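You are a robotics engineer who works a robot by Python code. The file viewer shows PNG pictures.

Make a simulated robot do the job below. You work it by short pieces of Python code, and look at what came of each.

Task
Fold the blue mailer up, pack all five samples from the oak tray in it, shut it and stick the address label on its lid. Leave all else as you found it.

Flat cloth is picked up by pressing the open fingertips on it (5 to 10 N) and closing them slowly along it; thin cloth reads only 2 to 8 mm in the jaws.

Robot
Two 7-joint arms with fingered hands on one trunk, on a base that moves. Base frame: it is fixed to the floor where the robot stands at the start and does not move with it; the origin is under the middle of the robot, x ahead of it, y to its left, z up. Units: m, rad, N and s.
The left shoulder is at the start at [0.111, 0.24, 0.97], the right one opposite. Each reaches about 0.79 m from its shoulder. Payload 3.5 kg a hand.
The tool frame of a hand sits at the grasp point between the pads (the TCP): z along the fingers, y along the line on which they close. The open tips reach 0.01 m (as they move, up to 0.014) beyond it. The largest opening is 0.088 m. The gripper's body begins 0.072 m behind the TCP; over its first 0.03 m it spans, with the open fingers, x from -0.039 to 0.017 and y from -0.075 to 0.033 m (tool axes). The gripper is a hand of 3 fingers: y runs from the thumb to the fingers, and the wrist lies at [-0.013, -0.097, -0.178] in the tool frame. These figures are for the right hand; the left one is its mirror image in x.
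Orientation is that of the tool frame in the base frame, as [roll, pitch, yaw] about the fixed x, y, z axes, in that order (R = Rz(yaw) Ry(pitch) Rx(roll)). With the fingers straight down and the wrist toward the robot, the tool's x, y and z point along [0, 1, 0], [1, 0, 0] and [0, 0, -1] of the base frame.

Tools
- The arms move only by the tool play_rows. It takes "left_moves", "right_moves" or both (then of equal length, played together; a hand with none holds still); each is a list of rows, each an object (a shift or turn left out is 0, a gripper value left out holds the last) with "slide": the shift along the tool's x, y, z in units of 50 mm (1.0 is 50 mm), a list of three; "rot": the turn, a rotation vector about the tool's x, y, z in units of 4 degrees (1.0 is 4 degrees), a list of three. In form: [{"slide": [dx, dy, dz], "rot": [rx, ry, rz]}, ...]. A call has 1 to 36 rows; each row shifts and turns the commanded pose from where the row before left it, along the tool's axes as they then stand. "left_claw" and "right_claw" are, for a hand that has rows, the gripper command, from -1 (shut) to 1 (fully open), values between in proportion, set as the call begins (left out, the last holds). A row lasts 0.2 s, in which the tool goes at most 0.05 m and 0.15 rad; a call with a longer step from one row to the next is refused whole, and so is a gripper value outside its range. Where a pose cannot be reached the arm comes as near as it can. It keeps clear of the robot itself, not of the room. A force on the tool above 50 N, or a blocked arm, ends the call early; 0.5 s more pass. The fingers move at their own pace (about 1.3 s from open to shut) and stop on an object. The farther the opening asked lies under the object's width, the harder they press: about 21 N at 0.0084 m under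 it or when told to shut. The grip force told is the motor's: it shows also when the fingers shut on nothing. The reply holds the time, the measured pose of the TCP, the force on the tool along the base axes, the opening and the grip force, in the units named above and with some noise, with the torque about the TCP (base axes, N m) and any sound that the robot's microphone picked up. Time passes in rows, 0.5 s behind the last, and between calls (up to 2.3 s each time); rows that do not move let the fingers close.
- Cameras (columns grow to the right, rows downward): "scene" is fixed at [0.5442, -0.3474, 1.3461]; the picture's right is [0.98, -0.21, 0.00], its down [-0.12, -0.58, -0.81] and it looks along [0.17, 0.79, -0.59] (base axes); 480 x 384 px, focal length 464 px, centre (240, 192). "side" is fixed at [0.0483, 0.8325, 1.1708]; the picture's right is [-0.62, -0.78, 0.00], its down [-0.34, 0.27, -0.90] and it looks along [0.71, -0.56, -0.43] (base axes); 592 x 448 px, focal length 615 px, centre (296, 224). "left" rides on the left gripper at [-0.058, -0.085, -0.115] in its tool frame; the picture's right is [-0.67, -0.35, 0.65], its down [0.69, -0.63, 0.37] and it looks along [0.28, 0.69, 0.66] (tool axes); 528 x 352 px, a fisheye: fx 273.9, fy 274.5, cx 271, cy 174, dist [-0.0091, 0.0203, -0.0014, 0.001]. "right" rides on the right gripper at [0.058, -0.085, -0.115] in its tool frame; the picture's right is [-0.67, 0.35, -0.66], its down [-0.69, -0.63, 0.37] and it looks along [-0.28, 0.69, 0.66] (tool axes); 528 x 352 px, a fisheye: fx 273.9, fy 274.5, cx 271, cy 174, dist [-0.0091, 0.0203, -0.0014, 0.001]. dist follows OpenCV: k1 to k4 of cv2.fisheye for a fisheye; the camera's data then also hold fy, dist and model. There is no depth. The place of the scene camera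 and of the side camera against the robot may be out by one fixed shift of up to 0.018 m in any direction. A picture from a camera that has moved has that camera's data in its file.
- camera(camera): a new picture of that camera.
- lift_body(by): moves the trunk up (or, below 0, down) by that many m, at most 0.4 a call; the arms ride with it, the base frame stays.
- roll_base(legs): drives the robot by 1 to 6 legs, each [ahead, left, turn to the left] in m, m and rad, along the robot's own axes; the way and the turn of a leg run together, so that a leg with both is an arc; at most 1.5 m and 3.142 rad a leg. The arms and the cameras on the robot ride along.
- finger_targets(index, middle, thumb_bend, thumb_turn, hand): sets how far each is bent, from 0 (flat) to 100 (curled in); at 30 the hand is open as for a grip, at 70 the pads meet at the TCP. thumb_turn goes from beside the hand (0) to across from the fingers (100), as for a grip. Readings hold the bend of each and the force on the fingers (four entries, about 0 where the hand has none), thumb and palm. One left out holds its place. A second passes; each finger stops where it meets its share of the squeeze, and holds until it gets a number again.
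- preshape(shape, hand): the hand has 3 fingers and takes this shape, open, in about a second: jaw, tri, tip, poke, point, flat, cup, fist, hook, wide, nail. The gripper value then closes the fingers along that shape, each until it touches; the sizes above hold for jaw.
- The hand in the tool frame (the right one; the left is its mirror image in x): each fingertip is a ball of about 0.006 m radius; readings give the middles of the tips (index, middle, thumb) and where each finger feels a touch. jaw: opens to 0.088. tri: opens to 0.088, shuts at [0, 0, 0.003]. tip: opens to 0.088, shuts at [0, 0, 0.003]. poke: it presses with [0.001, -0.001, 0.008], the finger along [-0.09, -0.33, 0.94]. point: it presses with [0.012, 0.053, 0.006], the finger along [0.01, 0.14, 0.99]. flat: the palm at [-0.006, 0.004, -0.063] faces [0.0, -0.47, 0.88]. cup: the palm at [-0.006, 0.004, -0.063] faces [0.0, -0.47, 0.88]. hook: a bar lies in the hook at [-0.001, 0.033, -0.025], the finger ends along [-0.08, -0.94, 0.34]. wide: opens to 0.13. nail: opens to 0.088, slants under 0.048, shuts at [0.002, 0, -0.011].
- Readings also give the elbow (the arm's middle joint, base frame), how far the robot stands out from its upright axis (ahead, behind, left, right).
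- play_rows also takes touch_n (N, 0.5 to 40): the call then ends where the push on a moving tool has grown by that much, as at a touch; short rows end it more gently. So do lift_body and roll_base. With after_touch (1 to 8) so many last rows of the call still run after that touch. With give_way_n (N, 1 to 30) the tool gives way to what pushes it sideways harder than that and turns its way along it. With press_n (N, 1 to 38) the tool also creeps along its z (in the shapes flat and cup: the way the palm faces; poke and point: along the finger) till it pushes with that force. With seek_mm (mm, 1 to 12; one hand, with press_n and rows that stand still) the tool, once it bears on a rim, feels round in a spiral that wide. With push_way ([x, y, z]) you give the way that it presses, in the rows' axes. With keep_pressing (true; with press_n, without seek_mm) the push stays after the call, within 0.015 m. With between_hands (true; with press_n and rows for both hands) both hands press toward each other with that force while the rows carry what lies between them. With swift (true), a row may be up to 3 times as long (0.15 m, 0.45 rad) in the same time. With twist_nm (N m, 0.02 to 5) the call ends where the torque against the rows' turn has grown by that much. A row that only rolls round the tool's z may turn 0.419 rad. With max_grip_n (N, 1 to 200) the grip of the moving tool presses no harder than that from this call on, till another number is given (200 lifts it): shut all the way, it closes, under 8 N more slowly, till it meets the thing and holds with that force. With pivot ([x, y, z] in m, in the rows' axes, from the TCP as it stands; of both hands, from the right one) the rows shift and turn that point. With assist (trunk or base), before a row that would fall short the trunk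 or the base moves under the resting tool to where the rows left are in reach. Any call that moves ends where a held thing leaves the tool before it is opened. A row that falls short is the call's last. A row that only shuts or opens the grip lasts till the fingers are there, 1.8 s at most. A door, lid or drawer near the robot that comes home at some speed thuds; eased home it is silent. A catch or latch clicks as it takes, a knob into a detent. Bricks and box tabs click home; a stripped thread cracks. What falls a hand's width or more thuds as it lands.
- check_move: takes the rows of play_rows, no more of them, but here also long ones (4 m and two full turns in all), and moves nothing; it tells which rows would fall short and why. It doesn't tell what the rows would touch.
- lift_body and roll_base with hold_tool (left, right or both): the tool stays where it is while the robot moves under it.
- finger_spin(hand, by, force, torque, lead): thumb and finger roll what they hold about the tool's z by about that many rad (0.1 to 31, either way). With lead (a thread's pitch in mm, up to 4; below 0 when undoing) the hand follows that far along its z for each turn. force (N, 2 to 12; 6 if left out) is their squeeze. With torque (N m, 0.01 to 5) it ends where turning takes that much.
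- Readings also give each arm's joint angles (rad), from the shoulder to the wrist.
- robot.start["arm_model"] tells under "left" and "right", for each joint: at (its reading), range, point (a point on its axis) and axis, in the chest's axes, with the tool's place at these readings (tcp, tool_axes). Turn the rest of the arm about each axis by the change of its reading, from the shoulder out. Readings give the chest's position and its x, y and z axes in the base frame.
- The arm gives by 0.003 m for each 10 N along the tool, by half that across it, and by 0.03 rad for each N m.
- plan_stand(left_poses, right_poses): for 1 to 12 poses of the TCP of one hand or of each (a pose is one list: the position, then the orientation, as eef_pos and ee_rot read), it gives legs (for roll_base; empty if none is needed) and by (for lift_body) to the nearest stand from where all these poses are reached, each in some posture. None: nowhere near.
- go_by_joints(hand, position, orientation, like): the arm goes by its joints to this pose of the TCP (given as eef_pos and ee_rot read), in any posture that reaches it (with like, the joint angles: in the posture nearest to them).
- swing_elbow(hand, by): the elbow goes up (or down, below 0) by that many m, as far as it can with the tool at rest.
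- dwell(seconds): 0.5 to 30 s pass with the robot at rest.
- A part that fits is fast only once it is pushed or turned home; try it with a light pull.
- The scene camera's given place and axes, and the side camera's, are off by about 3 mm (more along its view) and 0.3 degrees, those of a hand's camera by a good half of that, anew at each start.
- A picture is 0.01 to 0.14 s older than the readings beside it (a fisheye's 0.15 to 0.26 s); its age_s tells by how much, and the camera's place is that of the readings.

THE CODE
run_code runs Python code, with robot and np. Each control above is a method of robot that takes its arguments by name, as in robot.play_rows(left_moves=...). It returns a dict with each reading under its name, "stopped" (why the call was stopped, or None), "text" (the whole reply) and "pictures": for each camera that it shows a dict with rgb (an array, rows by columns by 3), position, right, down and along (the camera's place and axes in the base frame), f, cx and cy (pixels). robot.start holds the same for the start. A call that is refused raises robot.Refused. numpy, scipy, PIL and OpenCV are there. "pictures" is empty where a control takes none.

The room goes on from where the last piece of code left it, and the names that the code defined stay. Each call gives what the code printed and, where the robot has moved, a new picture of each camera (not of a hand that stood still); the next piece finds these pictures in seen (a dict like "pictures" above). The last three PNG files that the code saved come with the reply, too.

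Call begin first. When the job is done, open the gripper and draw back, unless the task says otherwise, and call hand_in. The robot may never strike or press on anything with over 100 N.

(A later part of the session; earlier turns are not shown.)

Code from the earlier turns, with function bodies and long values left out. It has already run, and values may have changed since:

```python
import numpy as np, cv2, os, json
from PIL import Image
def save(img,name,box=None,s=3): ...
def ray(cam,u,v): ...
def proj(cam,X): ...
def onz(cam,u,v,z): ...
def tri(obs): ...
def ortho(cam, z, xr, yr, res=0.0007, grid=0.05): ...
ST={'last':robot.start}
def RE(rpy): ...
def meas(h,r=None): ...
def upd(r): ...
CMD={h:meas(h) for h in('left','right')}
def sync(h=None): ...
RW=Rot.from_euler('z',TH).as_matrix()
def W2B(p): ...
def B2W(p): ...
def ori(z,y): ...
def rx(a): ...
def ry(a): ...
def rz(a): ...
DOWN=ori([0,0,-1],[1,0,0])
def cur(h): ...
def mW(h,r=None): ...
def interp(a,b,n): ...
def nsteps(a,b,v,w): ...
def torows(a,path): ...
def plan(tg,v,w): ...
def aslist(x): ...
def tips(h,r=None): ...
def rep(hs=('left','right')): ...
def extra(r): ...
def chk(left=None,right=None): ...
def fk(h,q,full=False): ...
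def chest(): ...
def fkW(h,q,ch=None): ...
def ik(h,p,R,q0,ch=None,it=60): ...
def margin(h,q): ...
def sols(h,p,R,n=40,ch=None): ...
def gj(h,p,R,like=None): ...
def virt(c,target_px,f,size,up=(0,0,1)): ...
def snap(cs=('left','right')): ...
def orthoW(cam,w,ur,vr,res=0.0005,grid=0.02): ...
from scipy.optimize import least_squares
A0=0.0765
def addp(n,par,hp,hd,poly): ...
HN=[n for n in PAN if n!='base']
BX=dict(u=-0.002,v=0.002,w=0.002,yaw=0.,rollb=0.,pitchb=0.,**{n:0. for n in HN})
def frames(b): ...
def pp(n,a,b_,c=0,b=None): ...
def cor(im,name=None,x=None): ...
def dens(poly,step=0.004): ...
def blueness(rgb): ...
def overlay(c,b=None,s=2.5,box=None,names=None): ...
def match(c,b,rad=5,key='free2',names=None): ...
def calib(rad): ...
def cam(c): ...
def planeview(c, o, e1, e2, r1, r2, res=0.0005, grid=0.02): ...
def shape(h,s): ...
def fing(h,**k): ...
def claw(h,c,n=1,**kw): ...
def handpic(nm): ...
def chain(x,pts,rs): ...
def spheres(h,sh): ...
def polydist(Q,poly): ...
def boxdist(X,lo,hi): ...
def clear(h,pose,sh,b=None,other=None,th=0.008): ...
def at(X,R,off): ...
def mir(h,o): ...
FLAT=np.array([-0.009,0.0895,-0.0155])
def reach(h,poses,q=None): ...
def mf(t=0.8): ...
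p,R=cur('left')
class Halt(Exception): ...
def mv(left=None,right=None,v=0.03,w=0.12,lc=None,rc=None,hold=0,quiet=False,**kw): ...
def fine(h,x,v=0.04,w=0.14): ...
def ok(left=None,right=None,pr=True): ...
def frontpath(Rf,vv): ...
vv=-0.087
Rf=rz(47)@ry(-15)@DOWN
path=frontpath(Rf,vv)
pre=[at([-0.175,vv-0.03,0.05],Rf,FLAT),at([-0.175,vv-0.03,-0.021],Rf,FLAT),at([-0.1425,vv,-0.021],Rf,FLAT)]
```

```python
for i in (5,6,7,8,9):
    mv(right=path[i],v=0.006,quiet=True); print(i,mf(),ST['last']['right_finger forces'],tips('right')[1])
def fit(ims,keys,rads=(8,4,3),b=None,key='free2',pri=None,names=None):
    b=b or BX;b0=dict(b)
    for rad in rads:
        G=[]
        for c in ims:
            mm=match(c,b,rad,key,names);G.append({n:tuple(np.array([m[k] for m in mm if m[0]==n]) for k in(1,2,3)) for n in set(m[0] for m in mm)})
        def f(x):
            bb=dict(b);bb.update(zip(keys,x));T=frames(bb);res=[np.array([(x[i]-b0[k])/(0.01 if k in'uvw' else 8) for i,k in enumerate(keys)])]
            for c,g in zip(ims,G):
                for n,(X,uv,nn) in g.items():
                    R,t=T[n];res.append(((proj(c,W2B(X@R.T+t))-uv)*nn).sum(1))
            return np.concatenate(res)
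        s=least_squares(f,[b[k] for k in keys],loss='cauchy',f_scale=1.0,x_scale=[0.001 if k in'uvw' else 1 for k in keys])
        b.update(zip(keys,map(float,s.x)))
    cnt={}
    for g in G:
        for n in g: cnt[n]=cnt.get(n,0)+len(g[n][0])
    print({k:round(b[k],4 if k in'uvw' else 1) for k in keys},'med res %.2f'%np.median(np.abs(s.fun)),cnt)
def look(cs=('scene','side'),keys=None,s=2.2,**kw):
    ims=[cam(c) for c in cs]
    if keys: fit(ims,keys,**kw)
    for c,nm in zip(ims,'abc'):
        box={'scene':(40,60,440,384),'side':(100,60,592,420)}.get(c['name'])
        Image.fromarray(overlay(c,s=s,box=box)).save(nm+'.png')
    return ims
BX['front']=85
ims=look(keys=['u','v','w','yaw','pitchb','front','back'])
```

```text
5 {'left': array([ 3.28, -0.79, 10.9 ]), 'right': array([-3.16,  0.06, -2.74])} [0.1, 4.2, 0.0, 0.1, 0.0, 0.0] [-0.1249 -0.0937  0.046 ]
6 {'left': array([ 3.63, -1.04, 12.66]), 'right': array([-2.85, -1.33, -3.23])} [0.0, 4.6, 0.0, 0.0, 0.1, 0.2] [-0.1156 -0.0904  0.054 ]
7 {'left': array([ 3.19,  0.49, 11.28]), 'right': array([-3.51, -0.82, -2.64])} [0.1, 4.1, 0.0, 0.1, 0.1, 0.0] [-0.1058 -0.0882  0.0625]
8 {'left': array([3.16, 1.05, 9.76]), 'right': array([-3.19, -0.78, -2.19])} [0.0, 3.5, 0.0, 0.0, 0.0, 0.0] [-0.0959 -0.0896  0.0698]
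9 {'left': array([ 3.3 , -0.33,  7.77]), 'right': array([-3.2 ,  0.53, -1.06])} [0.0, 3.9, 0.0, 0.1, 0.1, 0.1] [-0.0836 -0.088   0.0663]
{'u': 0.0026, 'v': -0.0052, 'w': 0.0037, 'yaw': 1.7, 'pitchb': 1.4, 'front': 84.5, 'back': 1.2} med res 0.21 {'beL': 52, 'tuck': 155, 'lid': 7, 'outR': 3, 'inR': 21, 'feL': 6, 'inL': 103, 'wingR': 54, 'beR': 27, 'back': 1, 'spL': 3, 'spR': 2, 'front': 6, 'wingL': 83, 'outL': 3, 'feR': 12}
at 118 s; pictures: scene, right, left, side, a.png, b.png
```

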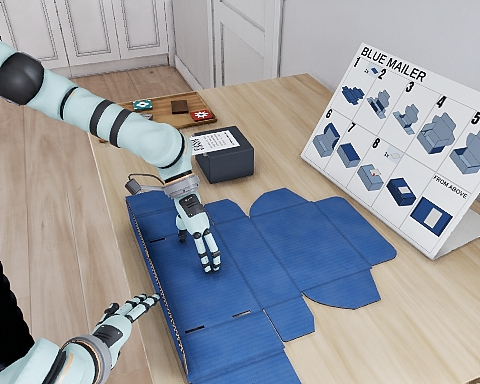

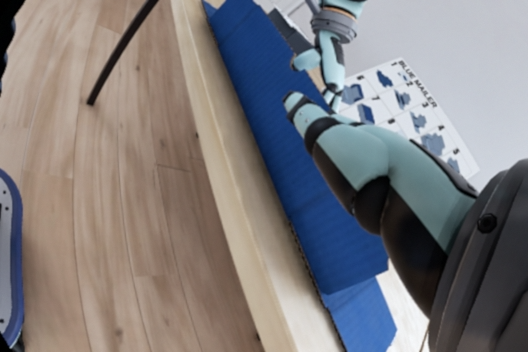

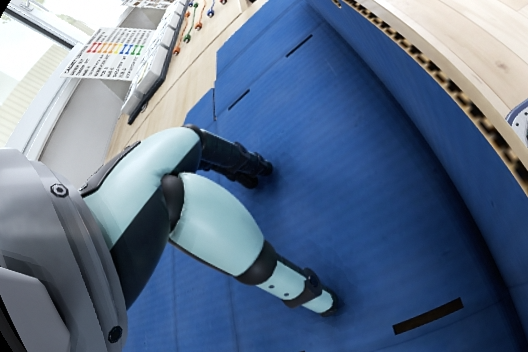

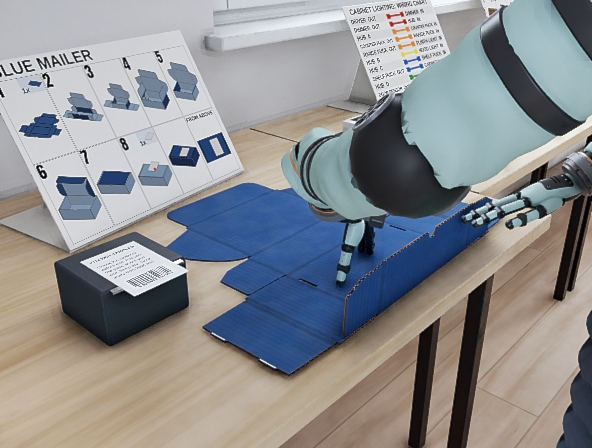

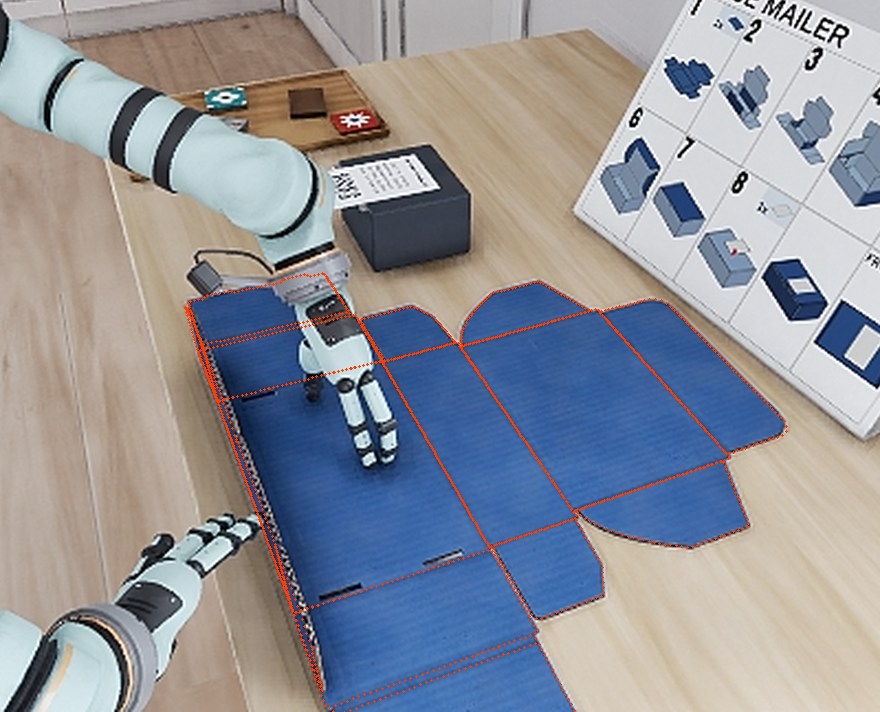

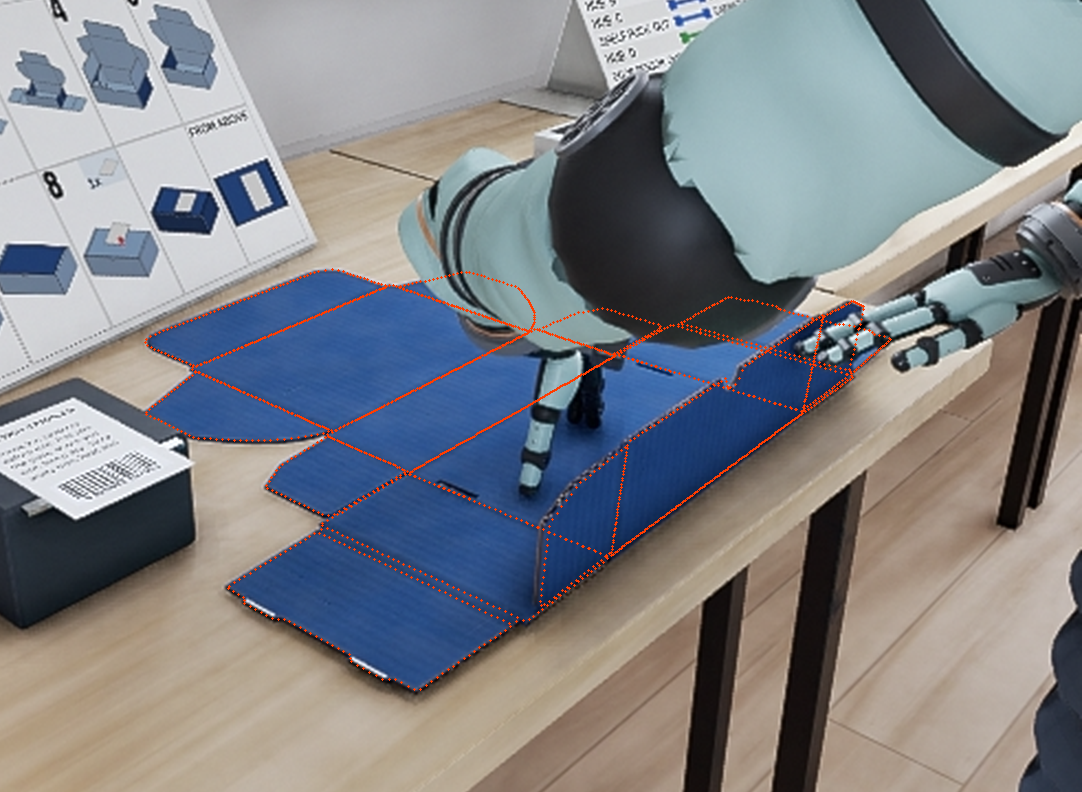

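```python
for i in (8,7,6,5):
    mv(right=path[i],v=0.006,quiet=True); print(i,mf(),ST['last']['right_finger forces'],tips('right')[1])
mv(right=at([-0.16,-0.11,0.07],Rf,FLAT),v=0.01)
BX['front']=60
ims=look()
```

```text
8 {'left': array([ 1.67, -0.89,  5.53]), 'right': array([-1.54, -0.5 , -0.34])} [0.0, 1.6, 0.1, 0.0, 0.1, 0.0] [-0.0948 -0.0903  0.0655]
7 {'left': array([ 0.67, -1.09,  6.38]), 'right': array([-0.9 ,  0.09,  0.19])} [0.0, 1.0, 0.1, 0.0, 0.0, 0.0] [-0.1072 -0.0909  0.0653]
6 {'left': array([ 0.46, -0.75,  5.98]), 'right': array([-0.02, -0.02, -0.09])} [0.0, 0.1, 0.1, 0.0, 0.1, 0.1] [-0.1175 -0.0912  0.0563]
5 {'left': array([-0.04, -0.1 ,  6.88]), 'right': array([0.  , 0.22, 0.1 ])} [0.0, 0.1, 0.0, 0.0, 0.0, 0.0] [-0.1252 -0.0916  0.0465]
  r p [-0.2216 -0.164   0.0305] err [ 1.2  0.2 -1.4] rot err 0.2 F [ 0.2  0.3 -0.7] w 0.0 gf 0.0 ff [0.1, 0.0, 0.0, 0.0, 0.0, 0.0]
at 126 s; pictures: scene, right, side, a.png, b.png
```

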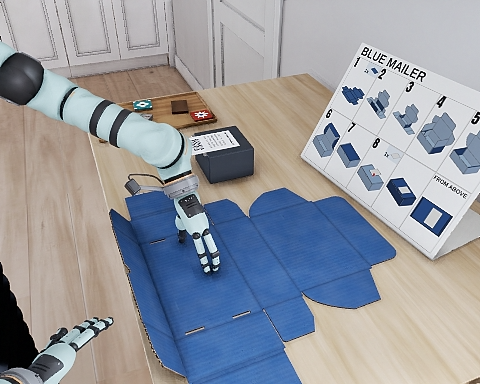

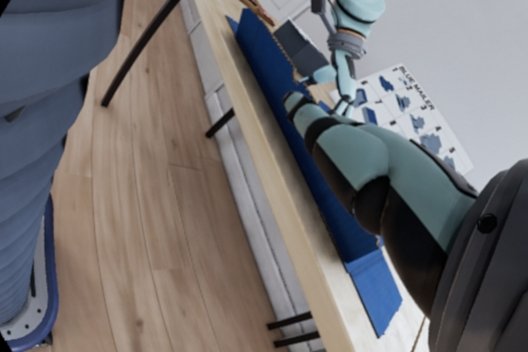

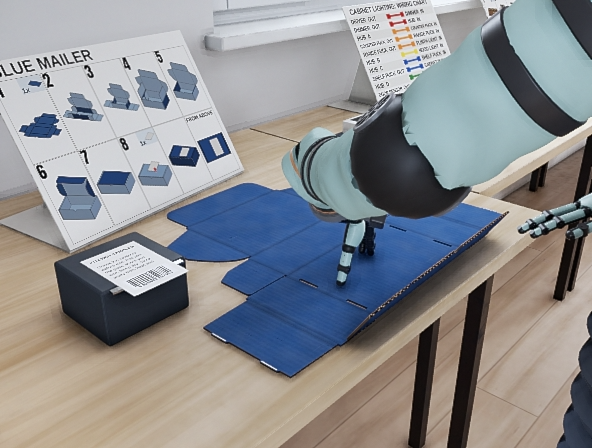

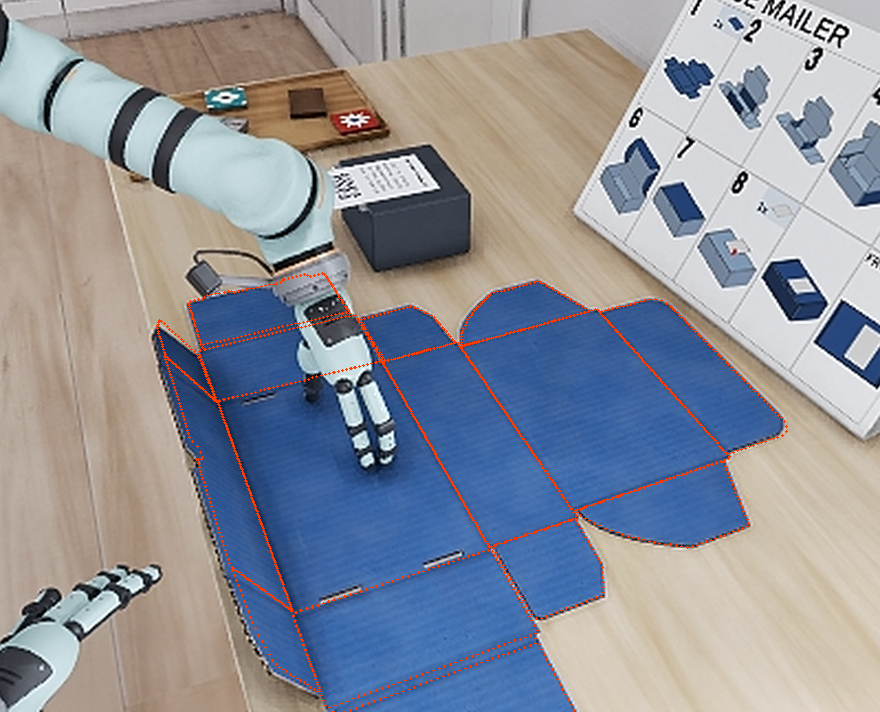

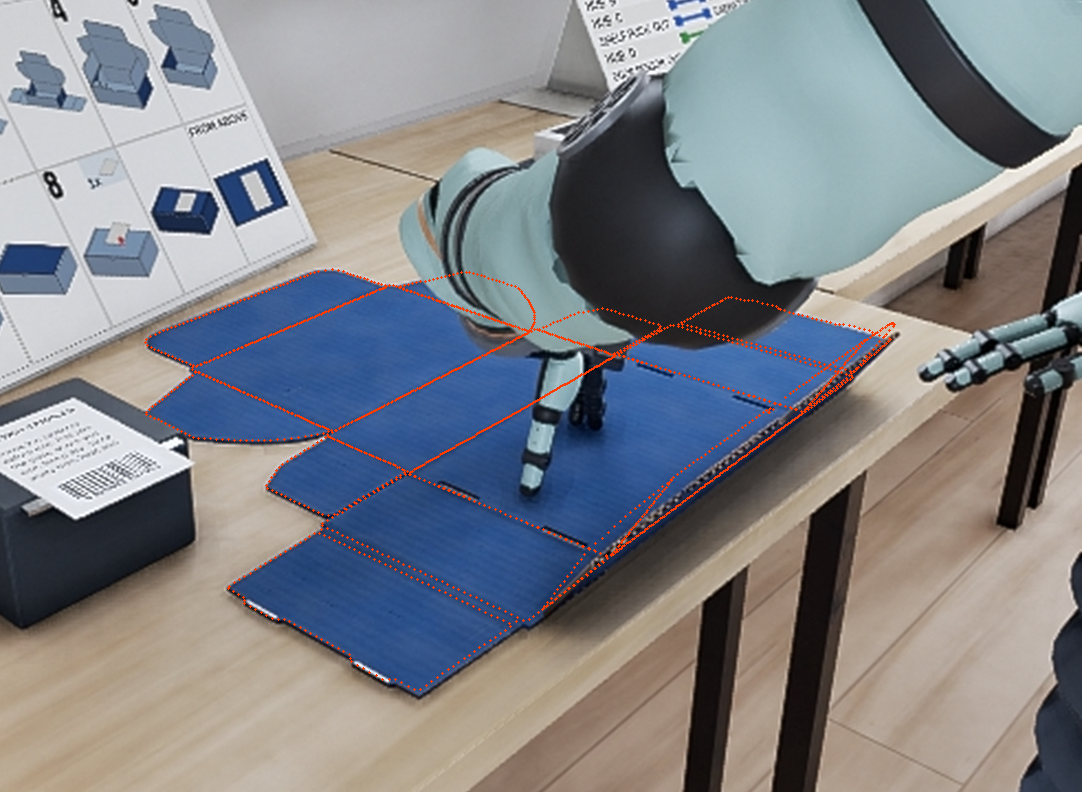

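```python
BX.update(front=56,pitchb=0,back=0,w=0.0025)
for n in HN:
    if n!='front': BX[n]=0.
ims=[cam(c) for c in('scene','side','right')];fit(ims,['u','v','yaw','front'])
upd(robot.dwell(seconds=15))
ims=[cam(c) for c in('scene','side','right')];fit(ims,['u','v','yaw','front'])
mv(right=([-0.15,-0.3,0.12],rz(20)@DOWN))
p,R=cur('left');print(p,mf())
mv(left=(p+[-0.022,0.004,0],rz(-1.7)@R),v=0.004)
BX['u']-=0.02
ims=look(keys=['u','v','yaw','front'],rads=(12,8,4,3))
```

```text
{'u': 0.0016, 'v': -0.0062, 'yaw': 2.1, 'front': 58.9} med res 0.43 {'beL': 63, 'tuck': 155, 'lid': 8, 'outL': 6, 'outR': 5, 'inR': 104, 'feL': 47, 'inL': 115, 'feR': 33, 'wingR': 54, 'beR': 34, 'back': 1, 'spR': 3, 'front': 71, 'wingL': 102, 'spL': 3}
{'u': 0.0014, 'v': -0.0059, 'yaw': 2.1, 'front': 59.1} med res 0.36 {'beL': 58, 'tuck': 155, 'lid': 8, 'outL': 6, 'outR': 6, 'inR': 103, 'feL': 47, 'inL': 115, 'feR': 33, 'wingR': 53, 'beR': 34, 'back': 1, 'spR': 3, 'front': 69, 'wingL': 103, 'spL': 3}
  r p [-0.1512 -0.3012  0.1192] err [-1.2 -1.2 -0.8] rot err 0.1 F [0.2 0.3 1. ] w 0.0 gf 0.0 ff [0.0, 0.0, 0.1, 0.1, 0.1, 0.0]
[0.0124 0.039  0.0101] {'left': array([0.18, 0.33, 6.47]), 'right': array([-0.3 , -0.16,  0.06])}
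  l p [-0.0068  0.0422  0.011 ] err [ 2.9 -0.9  0.9] rot err 0.1 F [ 1.4 -0.6  4.2] w 0.0864 gf 0.2 ff [0.0, 4.5, 0.0, 0.0, 0.0, 0.0]
{'u': 0.0012, 'v': -0.0062, 'yaw': 2.1, 'front': 59.4} med res 0.29 {'beL': 53, 'tuck': 155, 'lid': 8, 'outL': 7, 'outR': 1, 'inR': 30, 'feL': 23, 'inL': 106, 'feR': 14, 'wingR': 57, 'beR': 27, 'back': 1, 'spL': 3, 'spR': 1, 'front': 58, 'wingL': 82}
at 145 s; pictures: scene, right, left, side, a.png, b.png
```

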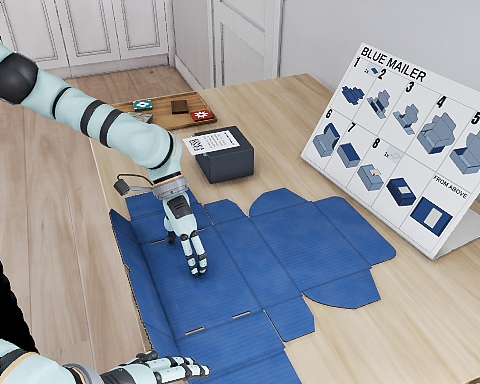

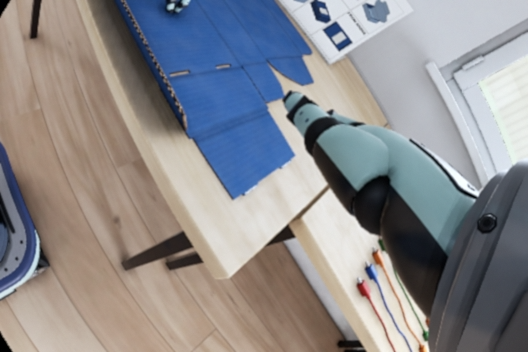

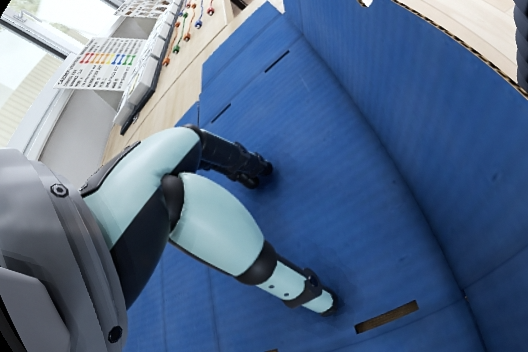

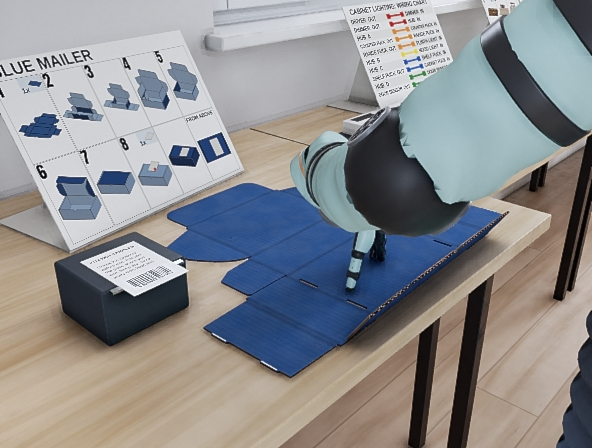

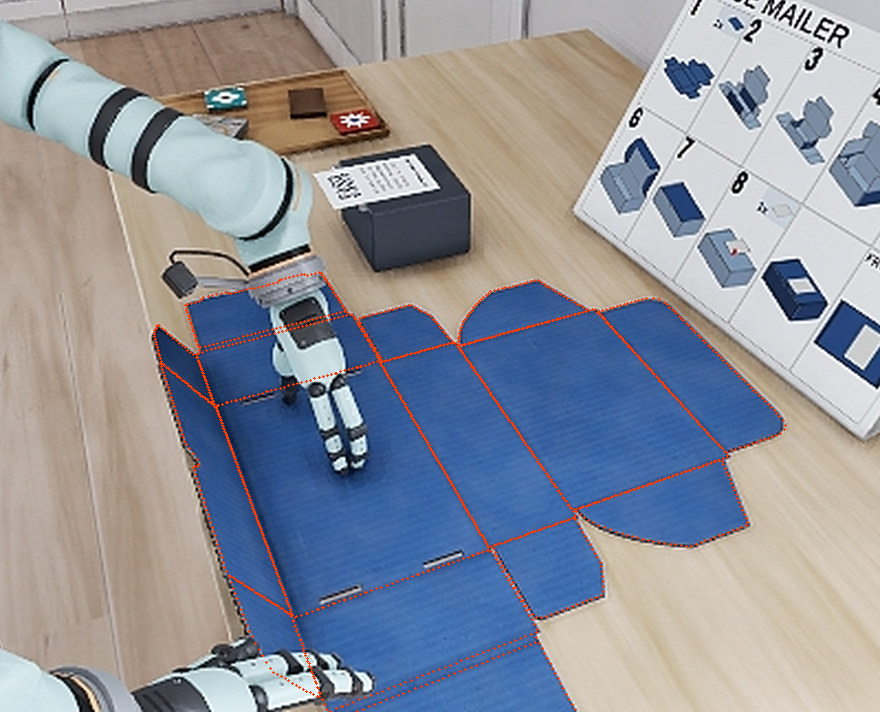

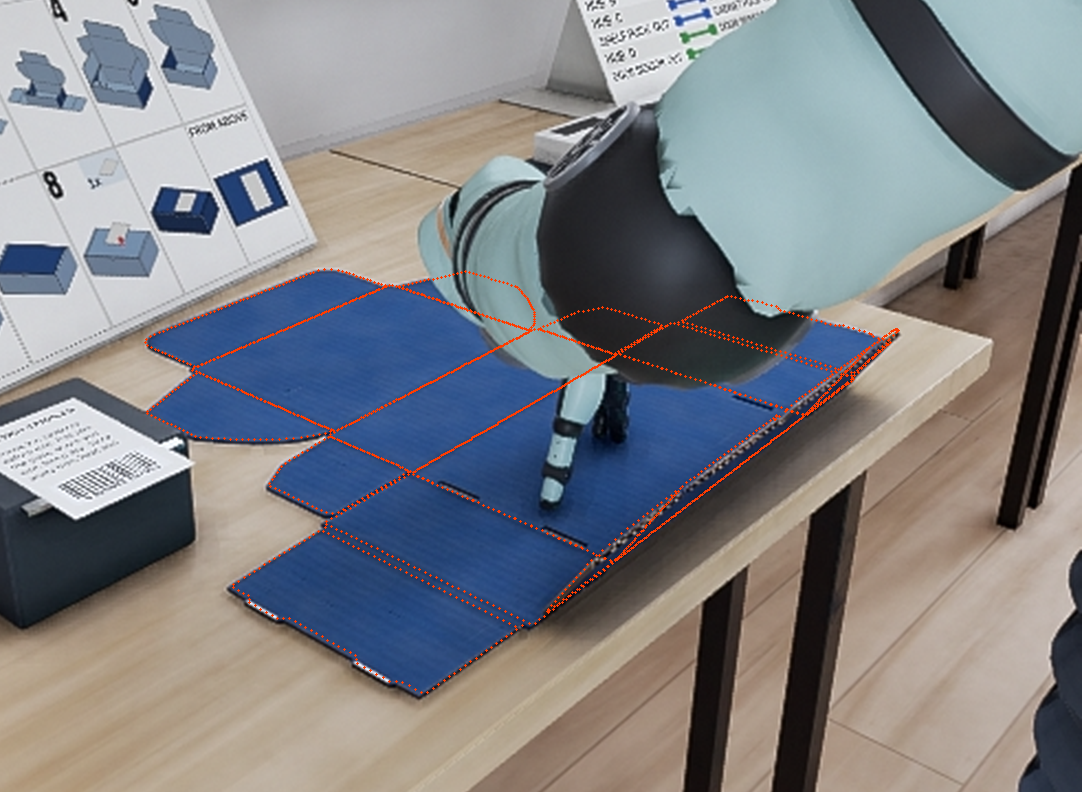

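```python
p,R=cur('left')
mv(left=[(p+[0,0,0.02],R),([-0.03,0.1,0.24],R)],right=([-0.05,-0.33,0.26],rz(30)@DOWN))
r=upd(robot.lift_body(by=-0.11));sync();print(r['stopped'],B2W(r['chest position']),r['chest axes'],cur('left')[0],cur('right')[0],r['left_joint angles'],r['right_joint angles'])
shape('right','jaw');claw('left',-0.9,6)
def tipped(b,ang,wall):
    # blank pitched up by ang about the front crease; wall = wall's angle to the table
    c=dict(b);h=pp('base',-A0,0,0,b);c['pitchb']=-ang;c['front']=wall+ang;h2=pp('base',-A0,0,0,c)
    c['u']+=h[0]-h2[0];c['v']+=h[1]-h2[1];c['w']+=h[2]-h2[2];return c
B1=dict(BX)
bt=tipped(B1,25,15);bt.update(back=-7,lid=-3,wingR=0)
def forkpose(b,yaw,roll=0):
    R,t=frames(b)['wingR'];n=-R[:,2];inw=R[:,1];al=R[:,0]
    z=np.cos(np.radians(yaw))*inw+np.sin(np.radians(yaw))*al
    return (pp('wingR',0.25,-0.155,-0.0015,b),ori(z,n)@rz(roll))
for yaw in(0,20,35):
  for roll in(0,30,-30):
    po=forkpose(bt,yaw,roll);print(yaw,roll,po[0],clear('right',po,-0.7,bt));reach('right',[po])
```

```text
l p [-0.0289  0.098   0.2381] err [ 1.1 -2.  -1.9] rot err 0.4 F [-0.1 -0.4 -0.2] w 0.087 gf 0.0 ff [0.0, 0.0, 0.0, 0.1, 0.1, 0.1]
  r p [-0.0504 -0.3305  0.2589] err [-0.4 -0.5 -1.1] rot err 0.2 F [ 0.2  0.3 -0.7] w 0.0 gf 0.1 ff [0.1, 0.0, 0.0, 0.1, 0.0, 0.0]
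None [-0.4482 -0.0009  0.3869] [[0.9694, 0.1537, -0.1915], [-0.1565, 0.9877, 0.0005], [0.1892, 0.0295, 0.9815]] [-0.0311  0.0998  0.1314] [-0.0496 -0.3308  0.1508] [1.08, 1.052, -0.962, 2.028, 1.751, -1.133, 0.079] [0.112, 1.559, -0.089, 2.196, 1.581, -0.93, 0.44]
0 0 [ 0.2356 -0.1528  0.1144] {'wingR': ('thumb', 5.6)}
    [ 1.38  0.43 -1.07  0.06  2.83 -1.64  1.51] e 0.0534 elbow [-0.1  -0.26  0.3 ]
0 30 [ 0.2356 -0.1528  0.1144] {'wingR': ('middle', 0.7)}
    [ 1.32  0.59 -1.08  0.46  2.81 -1.89  2.26] e 0.1064 elbow [-0.11 -0.32  0.3 ]
0 -30 [ 0.2356 -0.1528  0.1144] {'wingR': ('index', 2.6)}
    [ 1.32  0.41 -0.76  0.06  2.72 -1.36  0.85] e 0.0232 elbow [-0.11 -0.27  0.29]
20 0 [ 0.2356 -0.1528  0.1144] {'wingR': ('thumb', 5.6)}
    [ 1.16  0.58 -0.72  0.58  2.39 -1.12  1.72] e 0.0002 elbow [-0.13 -0.33  0.26]
20 30 [ 0.2356 -0.1528  0.1144] {'wingR': ('middle', 0.7)}
    [ 1.26  0.59 -1.    0.46  2.79 -1.52  2.21] e 0.0456 elbow [-0.12 -0.32  0.28]
20 -30 [ 0.2356 -0.1528  0.1144] {'wingR': ('index', 2.6)}
    [ 0.95  0.58 -0.55  0.89  2.12 -0.68  1.24] e 0.0000 elbow [-0.17 -0.35  0.22]
35 0 [ 0.2356 -0.1528  0.1144] {'wingR': ('thumb', 5.6)}
    [ 1.01  0.69 -0.76  0.98  2.12 -0.67  2.  ] e 0.0002 elbow [-0.16 -0.37  0.24]
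35 30 [ 0.2356 -0.1528  0.1144] {'wingR': ('middle', 0.7)}
    [ 1.22  0.56 -0.85  0.46  2.68 -1.26  2.2 ] e 0.0000 elbow [-0.12 -0.32  0.27]
35 -30 [ 0.2356 -0.1528  0.1144] {'wingR': ('index', 2.6)}
    [ 0.9   0.67 -0.74  1.14  1.54 -0.23  1.87] e 0.0001 elbow [-0.19 -0.38  0.21]
at 154 s; pictures: scene, right, left, side
```

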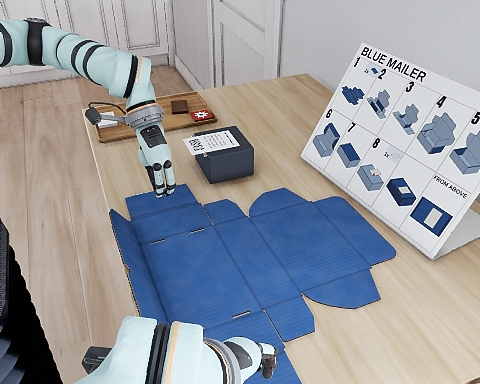

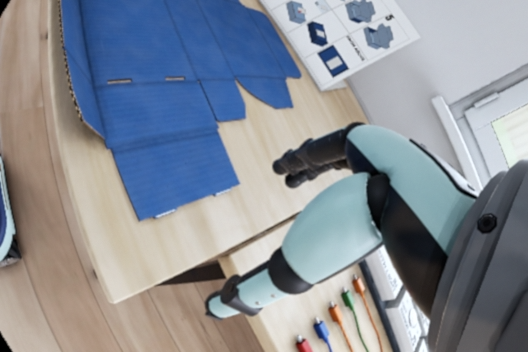

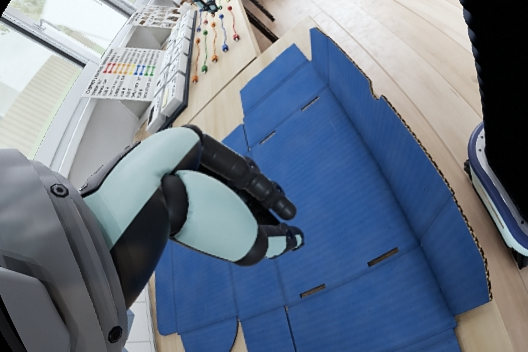

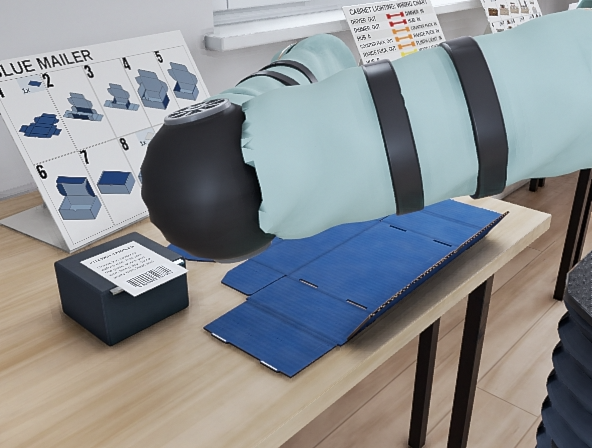

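```python
SHUT=np.array([0,0,0.0037])
bf=dict(B1,back=121,lid=18,wingR=15)
for nm,sh,R,off,X in [('shut',-0.9,rz(-80)@ry(-t)@DOWN,SHUT,[u,v,0.0095]) for t in(20,35) for u,v in[(0,0.1),(0.0,0.15),(-0.03,0.1),(0.03,0.18)]]+[('flat','flat',rz(-70)@ry(-t)@DOWN,mir('left',FLAT),[u,v,0.0095]) for t in(0,) for u,v in[(0,0.06),(-0.01,0.09)]]:
    po=at(X,R,off);print(nm,X,np.round(R[:,2],2),clear('left',po,sh,bf,th=0.015))
for yaw in (35,15):
  print('yaw',yaw)
  ps=[forkpose(dict(B1,back=th,lid=18,wingR=15),yaw) for th in(25,45,65,85,105,121)]
  for po in ps: print(po[0],end=' ')
  print();reach('right',[forkpose(bt,yaw)]+ps)
Rt=rz(-80)@DOWN
for wall in(59,40,15):
    b=tipped(B1,max(0,40-wall),wall);po=at(pp('front',-A0-0.062,0.06,0.011,b),Rt,SHUT);print(po[0],clear('left',po,-0.9,b));reach('left',[po])
```

```text
shut [0, 0.1, 0.0095] [ 0.06 -0.34 -0.94] {'base': ('thumb', -1.4), 'lid': ('palm', -9.5), 'wingL': ('palm', -10.6), 'outL': ('thumb', 0.2), 'table': ('thumb', 1.1)}
shut [0.0, 0.15, 0.0095] [ 0.06 -0.34 -0.94] {'wingL': ('middle', -5.6), 'outL': ('thumb', -1.4), 'table': ('thumb', 1.1)}
shut [-0.03, 0.1, 0.0095] [ 0.06 -0.34 -0.94] {'base': ('thumb', -1.4), 'lid': ('palm', 10.1), 'wingL': ('ring', -3.7), 'outL': ('thumb', -0.4), 'table': ('thumb', 1.1)}
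shut [0.03, 0.18, 0.0095] [ 0.06 -0.34 -0.94] {'beL': ('middle', -7.5), 'outL': ('thumb', -1.4), 'spL': ('thumb', -0.3), 'inL': ('thumb', 5.0), 'table': ('thumb', 1.1)}
shut [0, 0.1, 0.0095] [ 0.1  -0.56 -0.82] {'base': ('thumb', -3.5), 'lid': ('middle', 3.6), 'wingL': ('palm', -5.7), 'outL': ('thumb', -0.6), 'table': ('thumb', -1.0)}
shut [0.0, 0.15, 0.0095] [ 0.1  -0.56 -0.82] {'wingL': ('middle', 6.8), 'outL': ('thumb', -3.5), 'spL': ('thumb', 13.6), 'table': ('thumb', -1.0)}
shut [-0.03, 0.1, 0.0095] [ 0.1  -0.56 -0.82] {'base': ('thumb', -3.5), 'wingL': ('palm', 14.0), 'outL': ('thumb', -1.5), 'table': ('thumb', -1.0)}
shut [0.03, 0.18, 0.0095] [ 0.1  -0.56 -0.82] {'beL': ('middle', -8.0), 'outL': ('thumb', -3.5), 'spL': ('thumb', -1.3), 'inL': ('thumb', 2.1), 'table': ('thumb', -1.0)}
flat [0, 0.06, 0.0095] [ 0.  0. -1.] {'base': ('middle', 1.0), 'wingL': ('ring', -6.3), 'table': ('middle', 3.5)}
flat [-0.01, 0.09, 0.0095] [ 0.  0. -1.] {'base': ('middle', 1.0), 'outL': ('index', 12.0), 'table': ('middle', 3.5)}
yaw 35
[ 0.2162 -0.1523  0.1087] [ 0.1719 -0.1539  0.1478] [ 0.1169 -0.1559  0.1694] [ 0.0578 -0.1581  0.1709] [ 0.0018 -0.1601  0.1521] [-0.0363 -0.1615  0.1238] 
    [ 1.01  0.69 -0.76  0.98  2.12 -0.67  2.  ] e 0.0002 elbow [-0.16 -0.37  0.24]
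    [ 0.84  0.7  -0.8   1.21  1.62 -0.04  1.74] e 0.0001 elbow [-0.2  -0.39  0.2 ]
    [ 0.74  0.76 -0.84  1.36  1.1   0.39  1.88] e 0.0002 elbow [-0.23 -0.41  0.2 ]
    [ 0.66  0.75 -0.86  1.39  0.78  0.81  1.73] e 0.0003 elbow [-0.25 -0.41  0.18]
    [ 0.6   0.69 -0.86  1.3   0.41  1.25  1.55] e 0.0000 elbow [-0.26 -0.4   0.16]
    [ 0.59  0.57 -0.83  1.08 -0.02  1.77  1.3 ] e 0.0000 elbow [-0.26 -0.37  0.14]
    [ 0.64  0.44 -0.79  0.78 -0.51  2.33  0.92] e 0.0000 elbow [-0.25 -0.33  0.13]
yaw 15
[ 0.2162 -0.1523  0.1087] [ 0.1719 -0.1539  0.1478] [ 0.1169 -0.1559  0.1694] [ 0.0578 -0.1581  0.1709] [ 0.0018 -0.1601  0.1521] [-0.0363 -0.1615  0.1238] 
    [ 1.31  0.46 -0.72  0.19  2.51 -1.34  1.56] e 0.0012 elbow [-0.11 -0.28  0.29]
    [ 0.99  0.78 -0.9   1.12  2.08 -0.41  1.4 ] e 0.0002 elbow [-0.17 -0.39  0.24]
    [ 0.69  0.74 -0.55  1.41  1.93 -0.27  1.07] e 0.0001 elbow [-0.23 -0.41  0.19]
    [ 0.42  0.41 -0.11  1.54  2.1  -0.52  0.46] e 0.0000 elbow [-0.3  -0.35  0.11]
    [ 0.3   0.15  0.13  1.55  2.4  -0.93  0.  ] e 0.0001 elbow [-0.34 -0.28  0.09]
    [ 0.28  0.04  0.24  1.41  2.73 -1.42 -0.27] e 0.0000 elbow [-0.36 -0.25  0.08]
    [ 0.42 -0.17  0.66  1.2   2.83 -2.14 -0.08] e 0.0025 elbow [-0.32 -0.2   0.09]
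[-0.0999  0.0502  0.065 ] {'front': ('index', 2.1)}
    [ 0.96  0.91 -1.09  2.13  1.41 -1.08  0.23] e 0.0000 elbow [-0.19  0.42  0.26]
[-0.1179  0.0496  0.0545] {'front': ('index', 2.8)}
    [ 0.93  0.91 -1.11  2.17  1.33 -1.07  0.27] e 0.0000 elbow [-0.2   0.42  0.25]
[-0.1345  0.049   0.0329] {'front': ('index', 4.0)}
    [ 0.86  0.89 -1.13  2.18  1.24 -1.06  0.28] e 0.0000 elbow [-0.21  0.42  0.23]
at 154 s; pictures: none, as the robot has not moved
```

```python
def tippose(wall,off=0.008):
    b=tipped(B1,max(0,40-wall),wall);return at(pp('front',-A0-0.060,0.03,off,b),Rt,SHUT)
p0=tippose(59,0.016)
ps=[(p0[0]+[0.01,0,0.05],Rt),p0]+[tippose(a) for a in(59,52,45,38,31,24,17)]
assert ok(left=ps)
mv(left=ps[:2],v=0.02)
for po in ps[2:]:
    mv(left=po,v=0.004,quiet=True);print(po[0],mf(0.5)['left'],ST['last']['left_finger forces'])
BX.update(tipped(B1,23,17));BX.update(back=-7,lid=-3)
ims=look()
```

```text
l p [-0.0931  0.0183  0.0629] err [ 0.5 -2.1 -3. ] rot err 0.3 F [-0.2 -0.2 -1.2] w 0.0031 gf 0.1 ff [0.1, 0.0, 0.0, 0.0, 0.0, 0.0]
[-0.1004  0.0202  0.0618] [ 0.22 -0.4   0.07] [0.1, 0.1, 0.1, 0.1, 0.0, 0.0]
[-0.107   0.0199  0.0584] [0.62 0.48 0.74] [0.8, 0.1, 0.1, 0.0, 0.0, 0.1]
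[-0.1131  0.0197  0.0543] [0.44 0.03 0.44] [0.3, 0.1, 0.0, 0.0, 0.1, 0.0]
[-0.1187  0.0195  0.0494] [1.   0.21 1.68] [1.6, 0.1, 0.1, 0.0, 0.0, 0.0]
[-0.1237  0.0193  0.044 ] [1.01 0.09 1.44] [1.5, 0.0, 0.1, 0.0, 0.0, 0.0]
[-0.1279  0.0192  0.0379] [ 0.28 -0.09  2.39] [1.8, 0.1, 0.1, 0.1, 0.1, 0.0]
[-0.1314  0.0191  0.0314] [0.71 0.28 1.12] [1.3, 0.0, 0.1, 0.0, 0.0, 0.0]
at 171 s; pictures: scene, left, side, a.png, b.png
```

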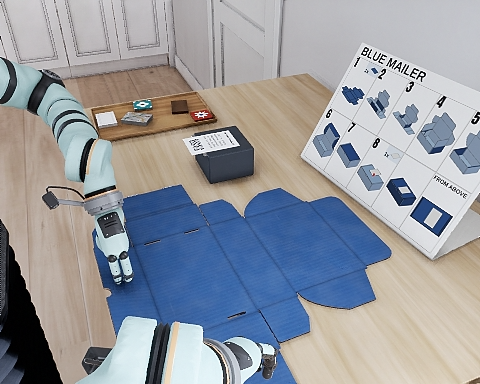

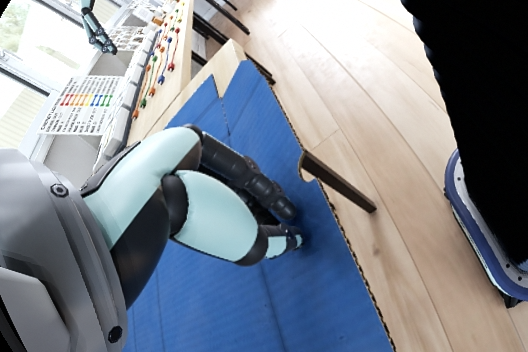

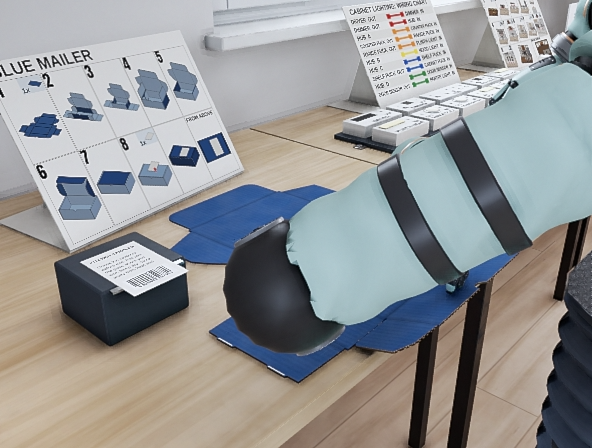

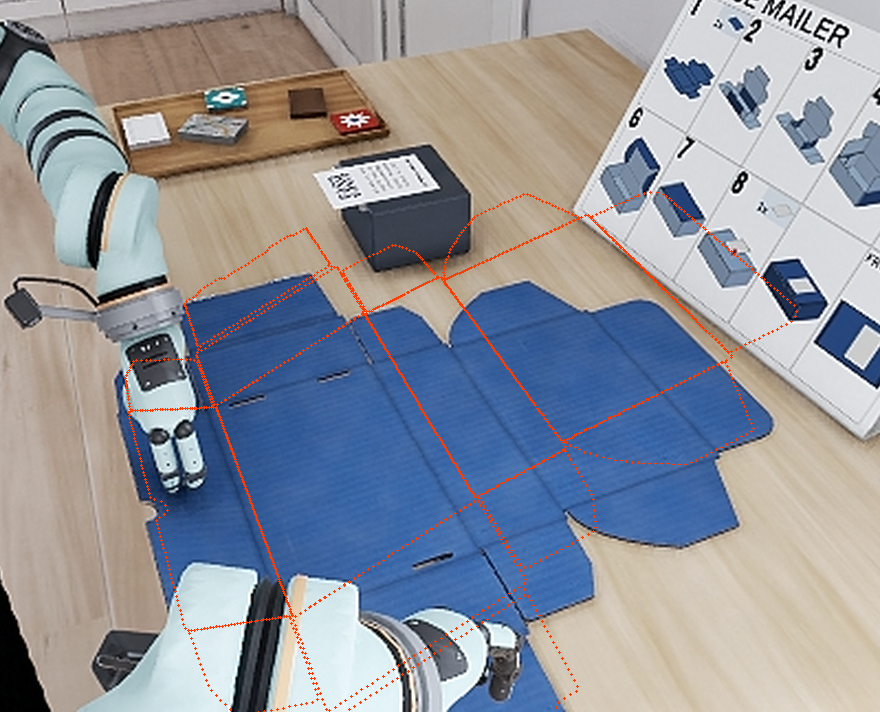

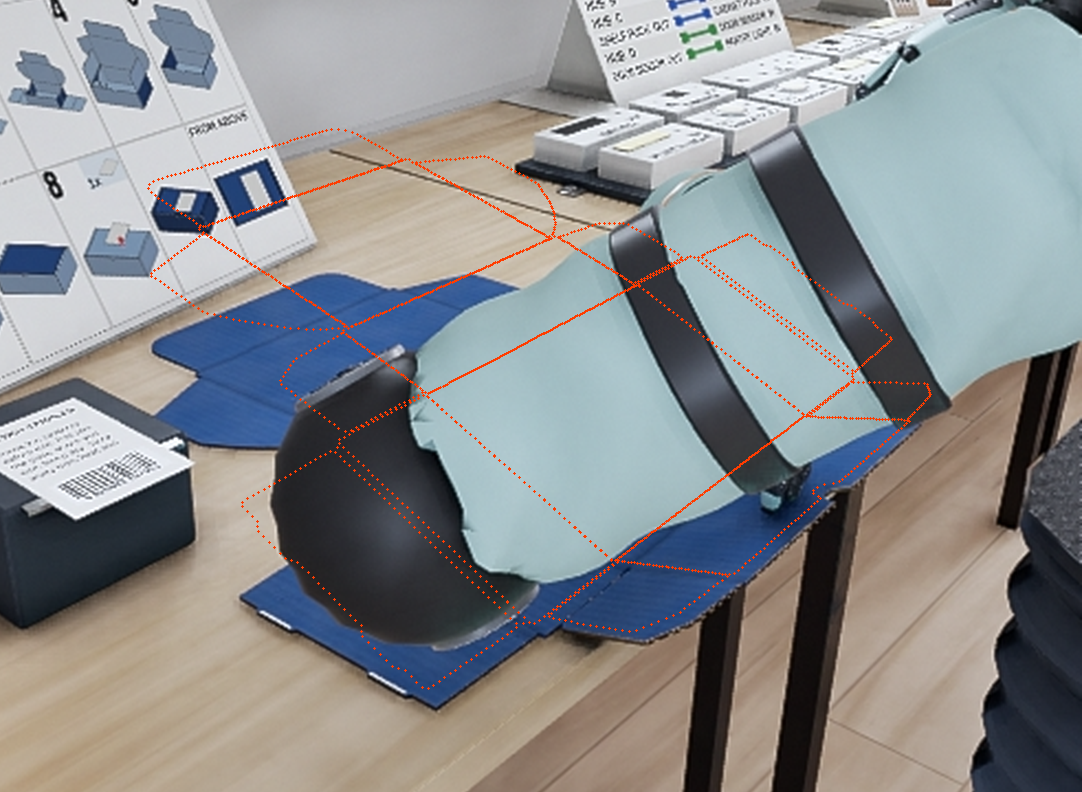

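```python
p,R=cur('left')
mv(left=[(p+[0.015,0,0.02],R),(p+[0.05,0,0.06],R)],v=0.008)
mv(left=([-0.05,0.2,0.22],rz(-30)@DOWN),right=([-0.1,-0.3,0.2],rz(30)@DOWN))
BX.update(B1);BX.update(u=-0.008,front=35)
ims=look(cs=('scene','side','right'),keys=['u','v','yaw','front'],rads=(12,8,4,3))
```

```text
l p [-0.0796  0.0183  0.0891] err [ 1.8 -0.8 -2.3] rot err 0.4 F [ 0.5 -0.1  0.1] w 0.003 gf 0.0 ff [0.0, 0.1, 0.0, 0.0, 0.1, 0.0]
  l p [-0.0492  0.1997  0.2181] err [ 0.8 -0.3 -1.9] rot err 0.1 F [0.5 0.2 0.4] w 0.003 gf 0.1 ff [0.1, 0.0, 0.0, 0.0, 0.0, 0.1]
  r p [-0.1006 -0.2983  0.199 ] err [-0.6  1.7 -1. ] rot err 0.1 F [-0.2  0.3  0.7] w 0.0811 gf 0.1 ff [0.1, 0.0, 0.0, 0.0, 0.0, 0.0]
{'u': -0.0078, 'v': -0.005, 'yaw': 2.6, 'front': 26.7} med res 0.54 {'beL': 60, 'tuck': 232, 'lid': 11, 'outL': 7, 'outR': 9, 'inR': 148, 'feL': 60, 'inL': 141, 'wingR': 142, 'beR': 82, 'back': 3, 'spL': 4, 'spR': 4, 'front': 113, 'wingL': 122, 'feR': 57}
at 179 s; pictures: scene, right, left, side, a.png, b.png, c.png
```

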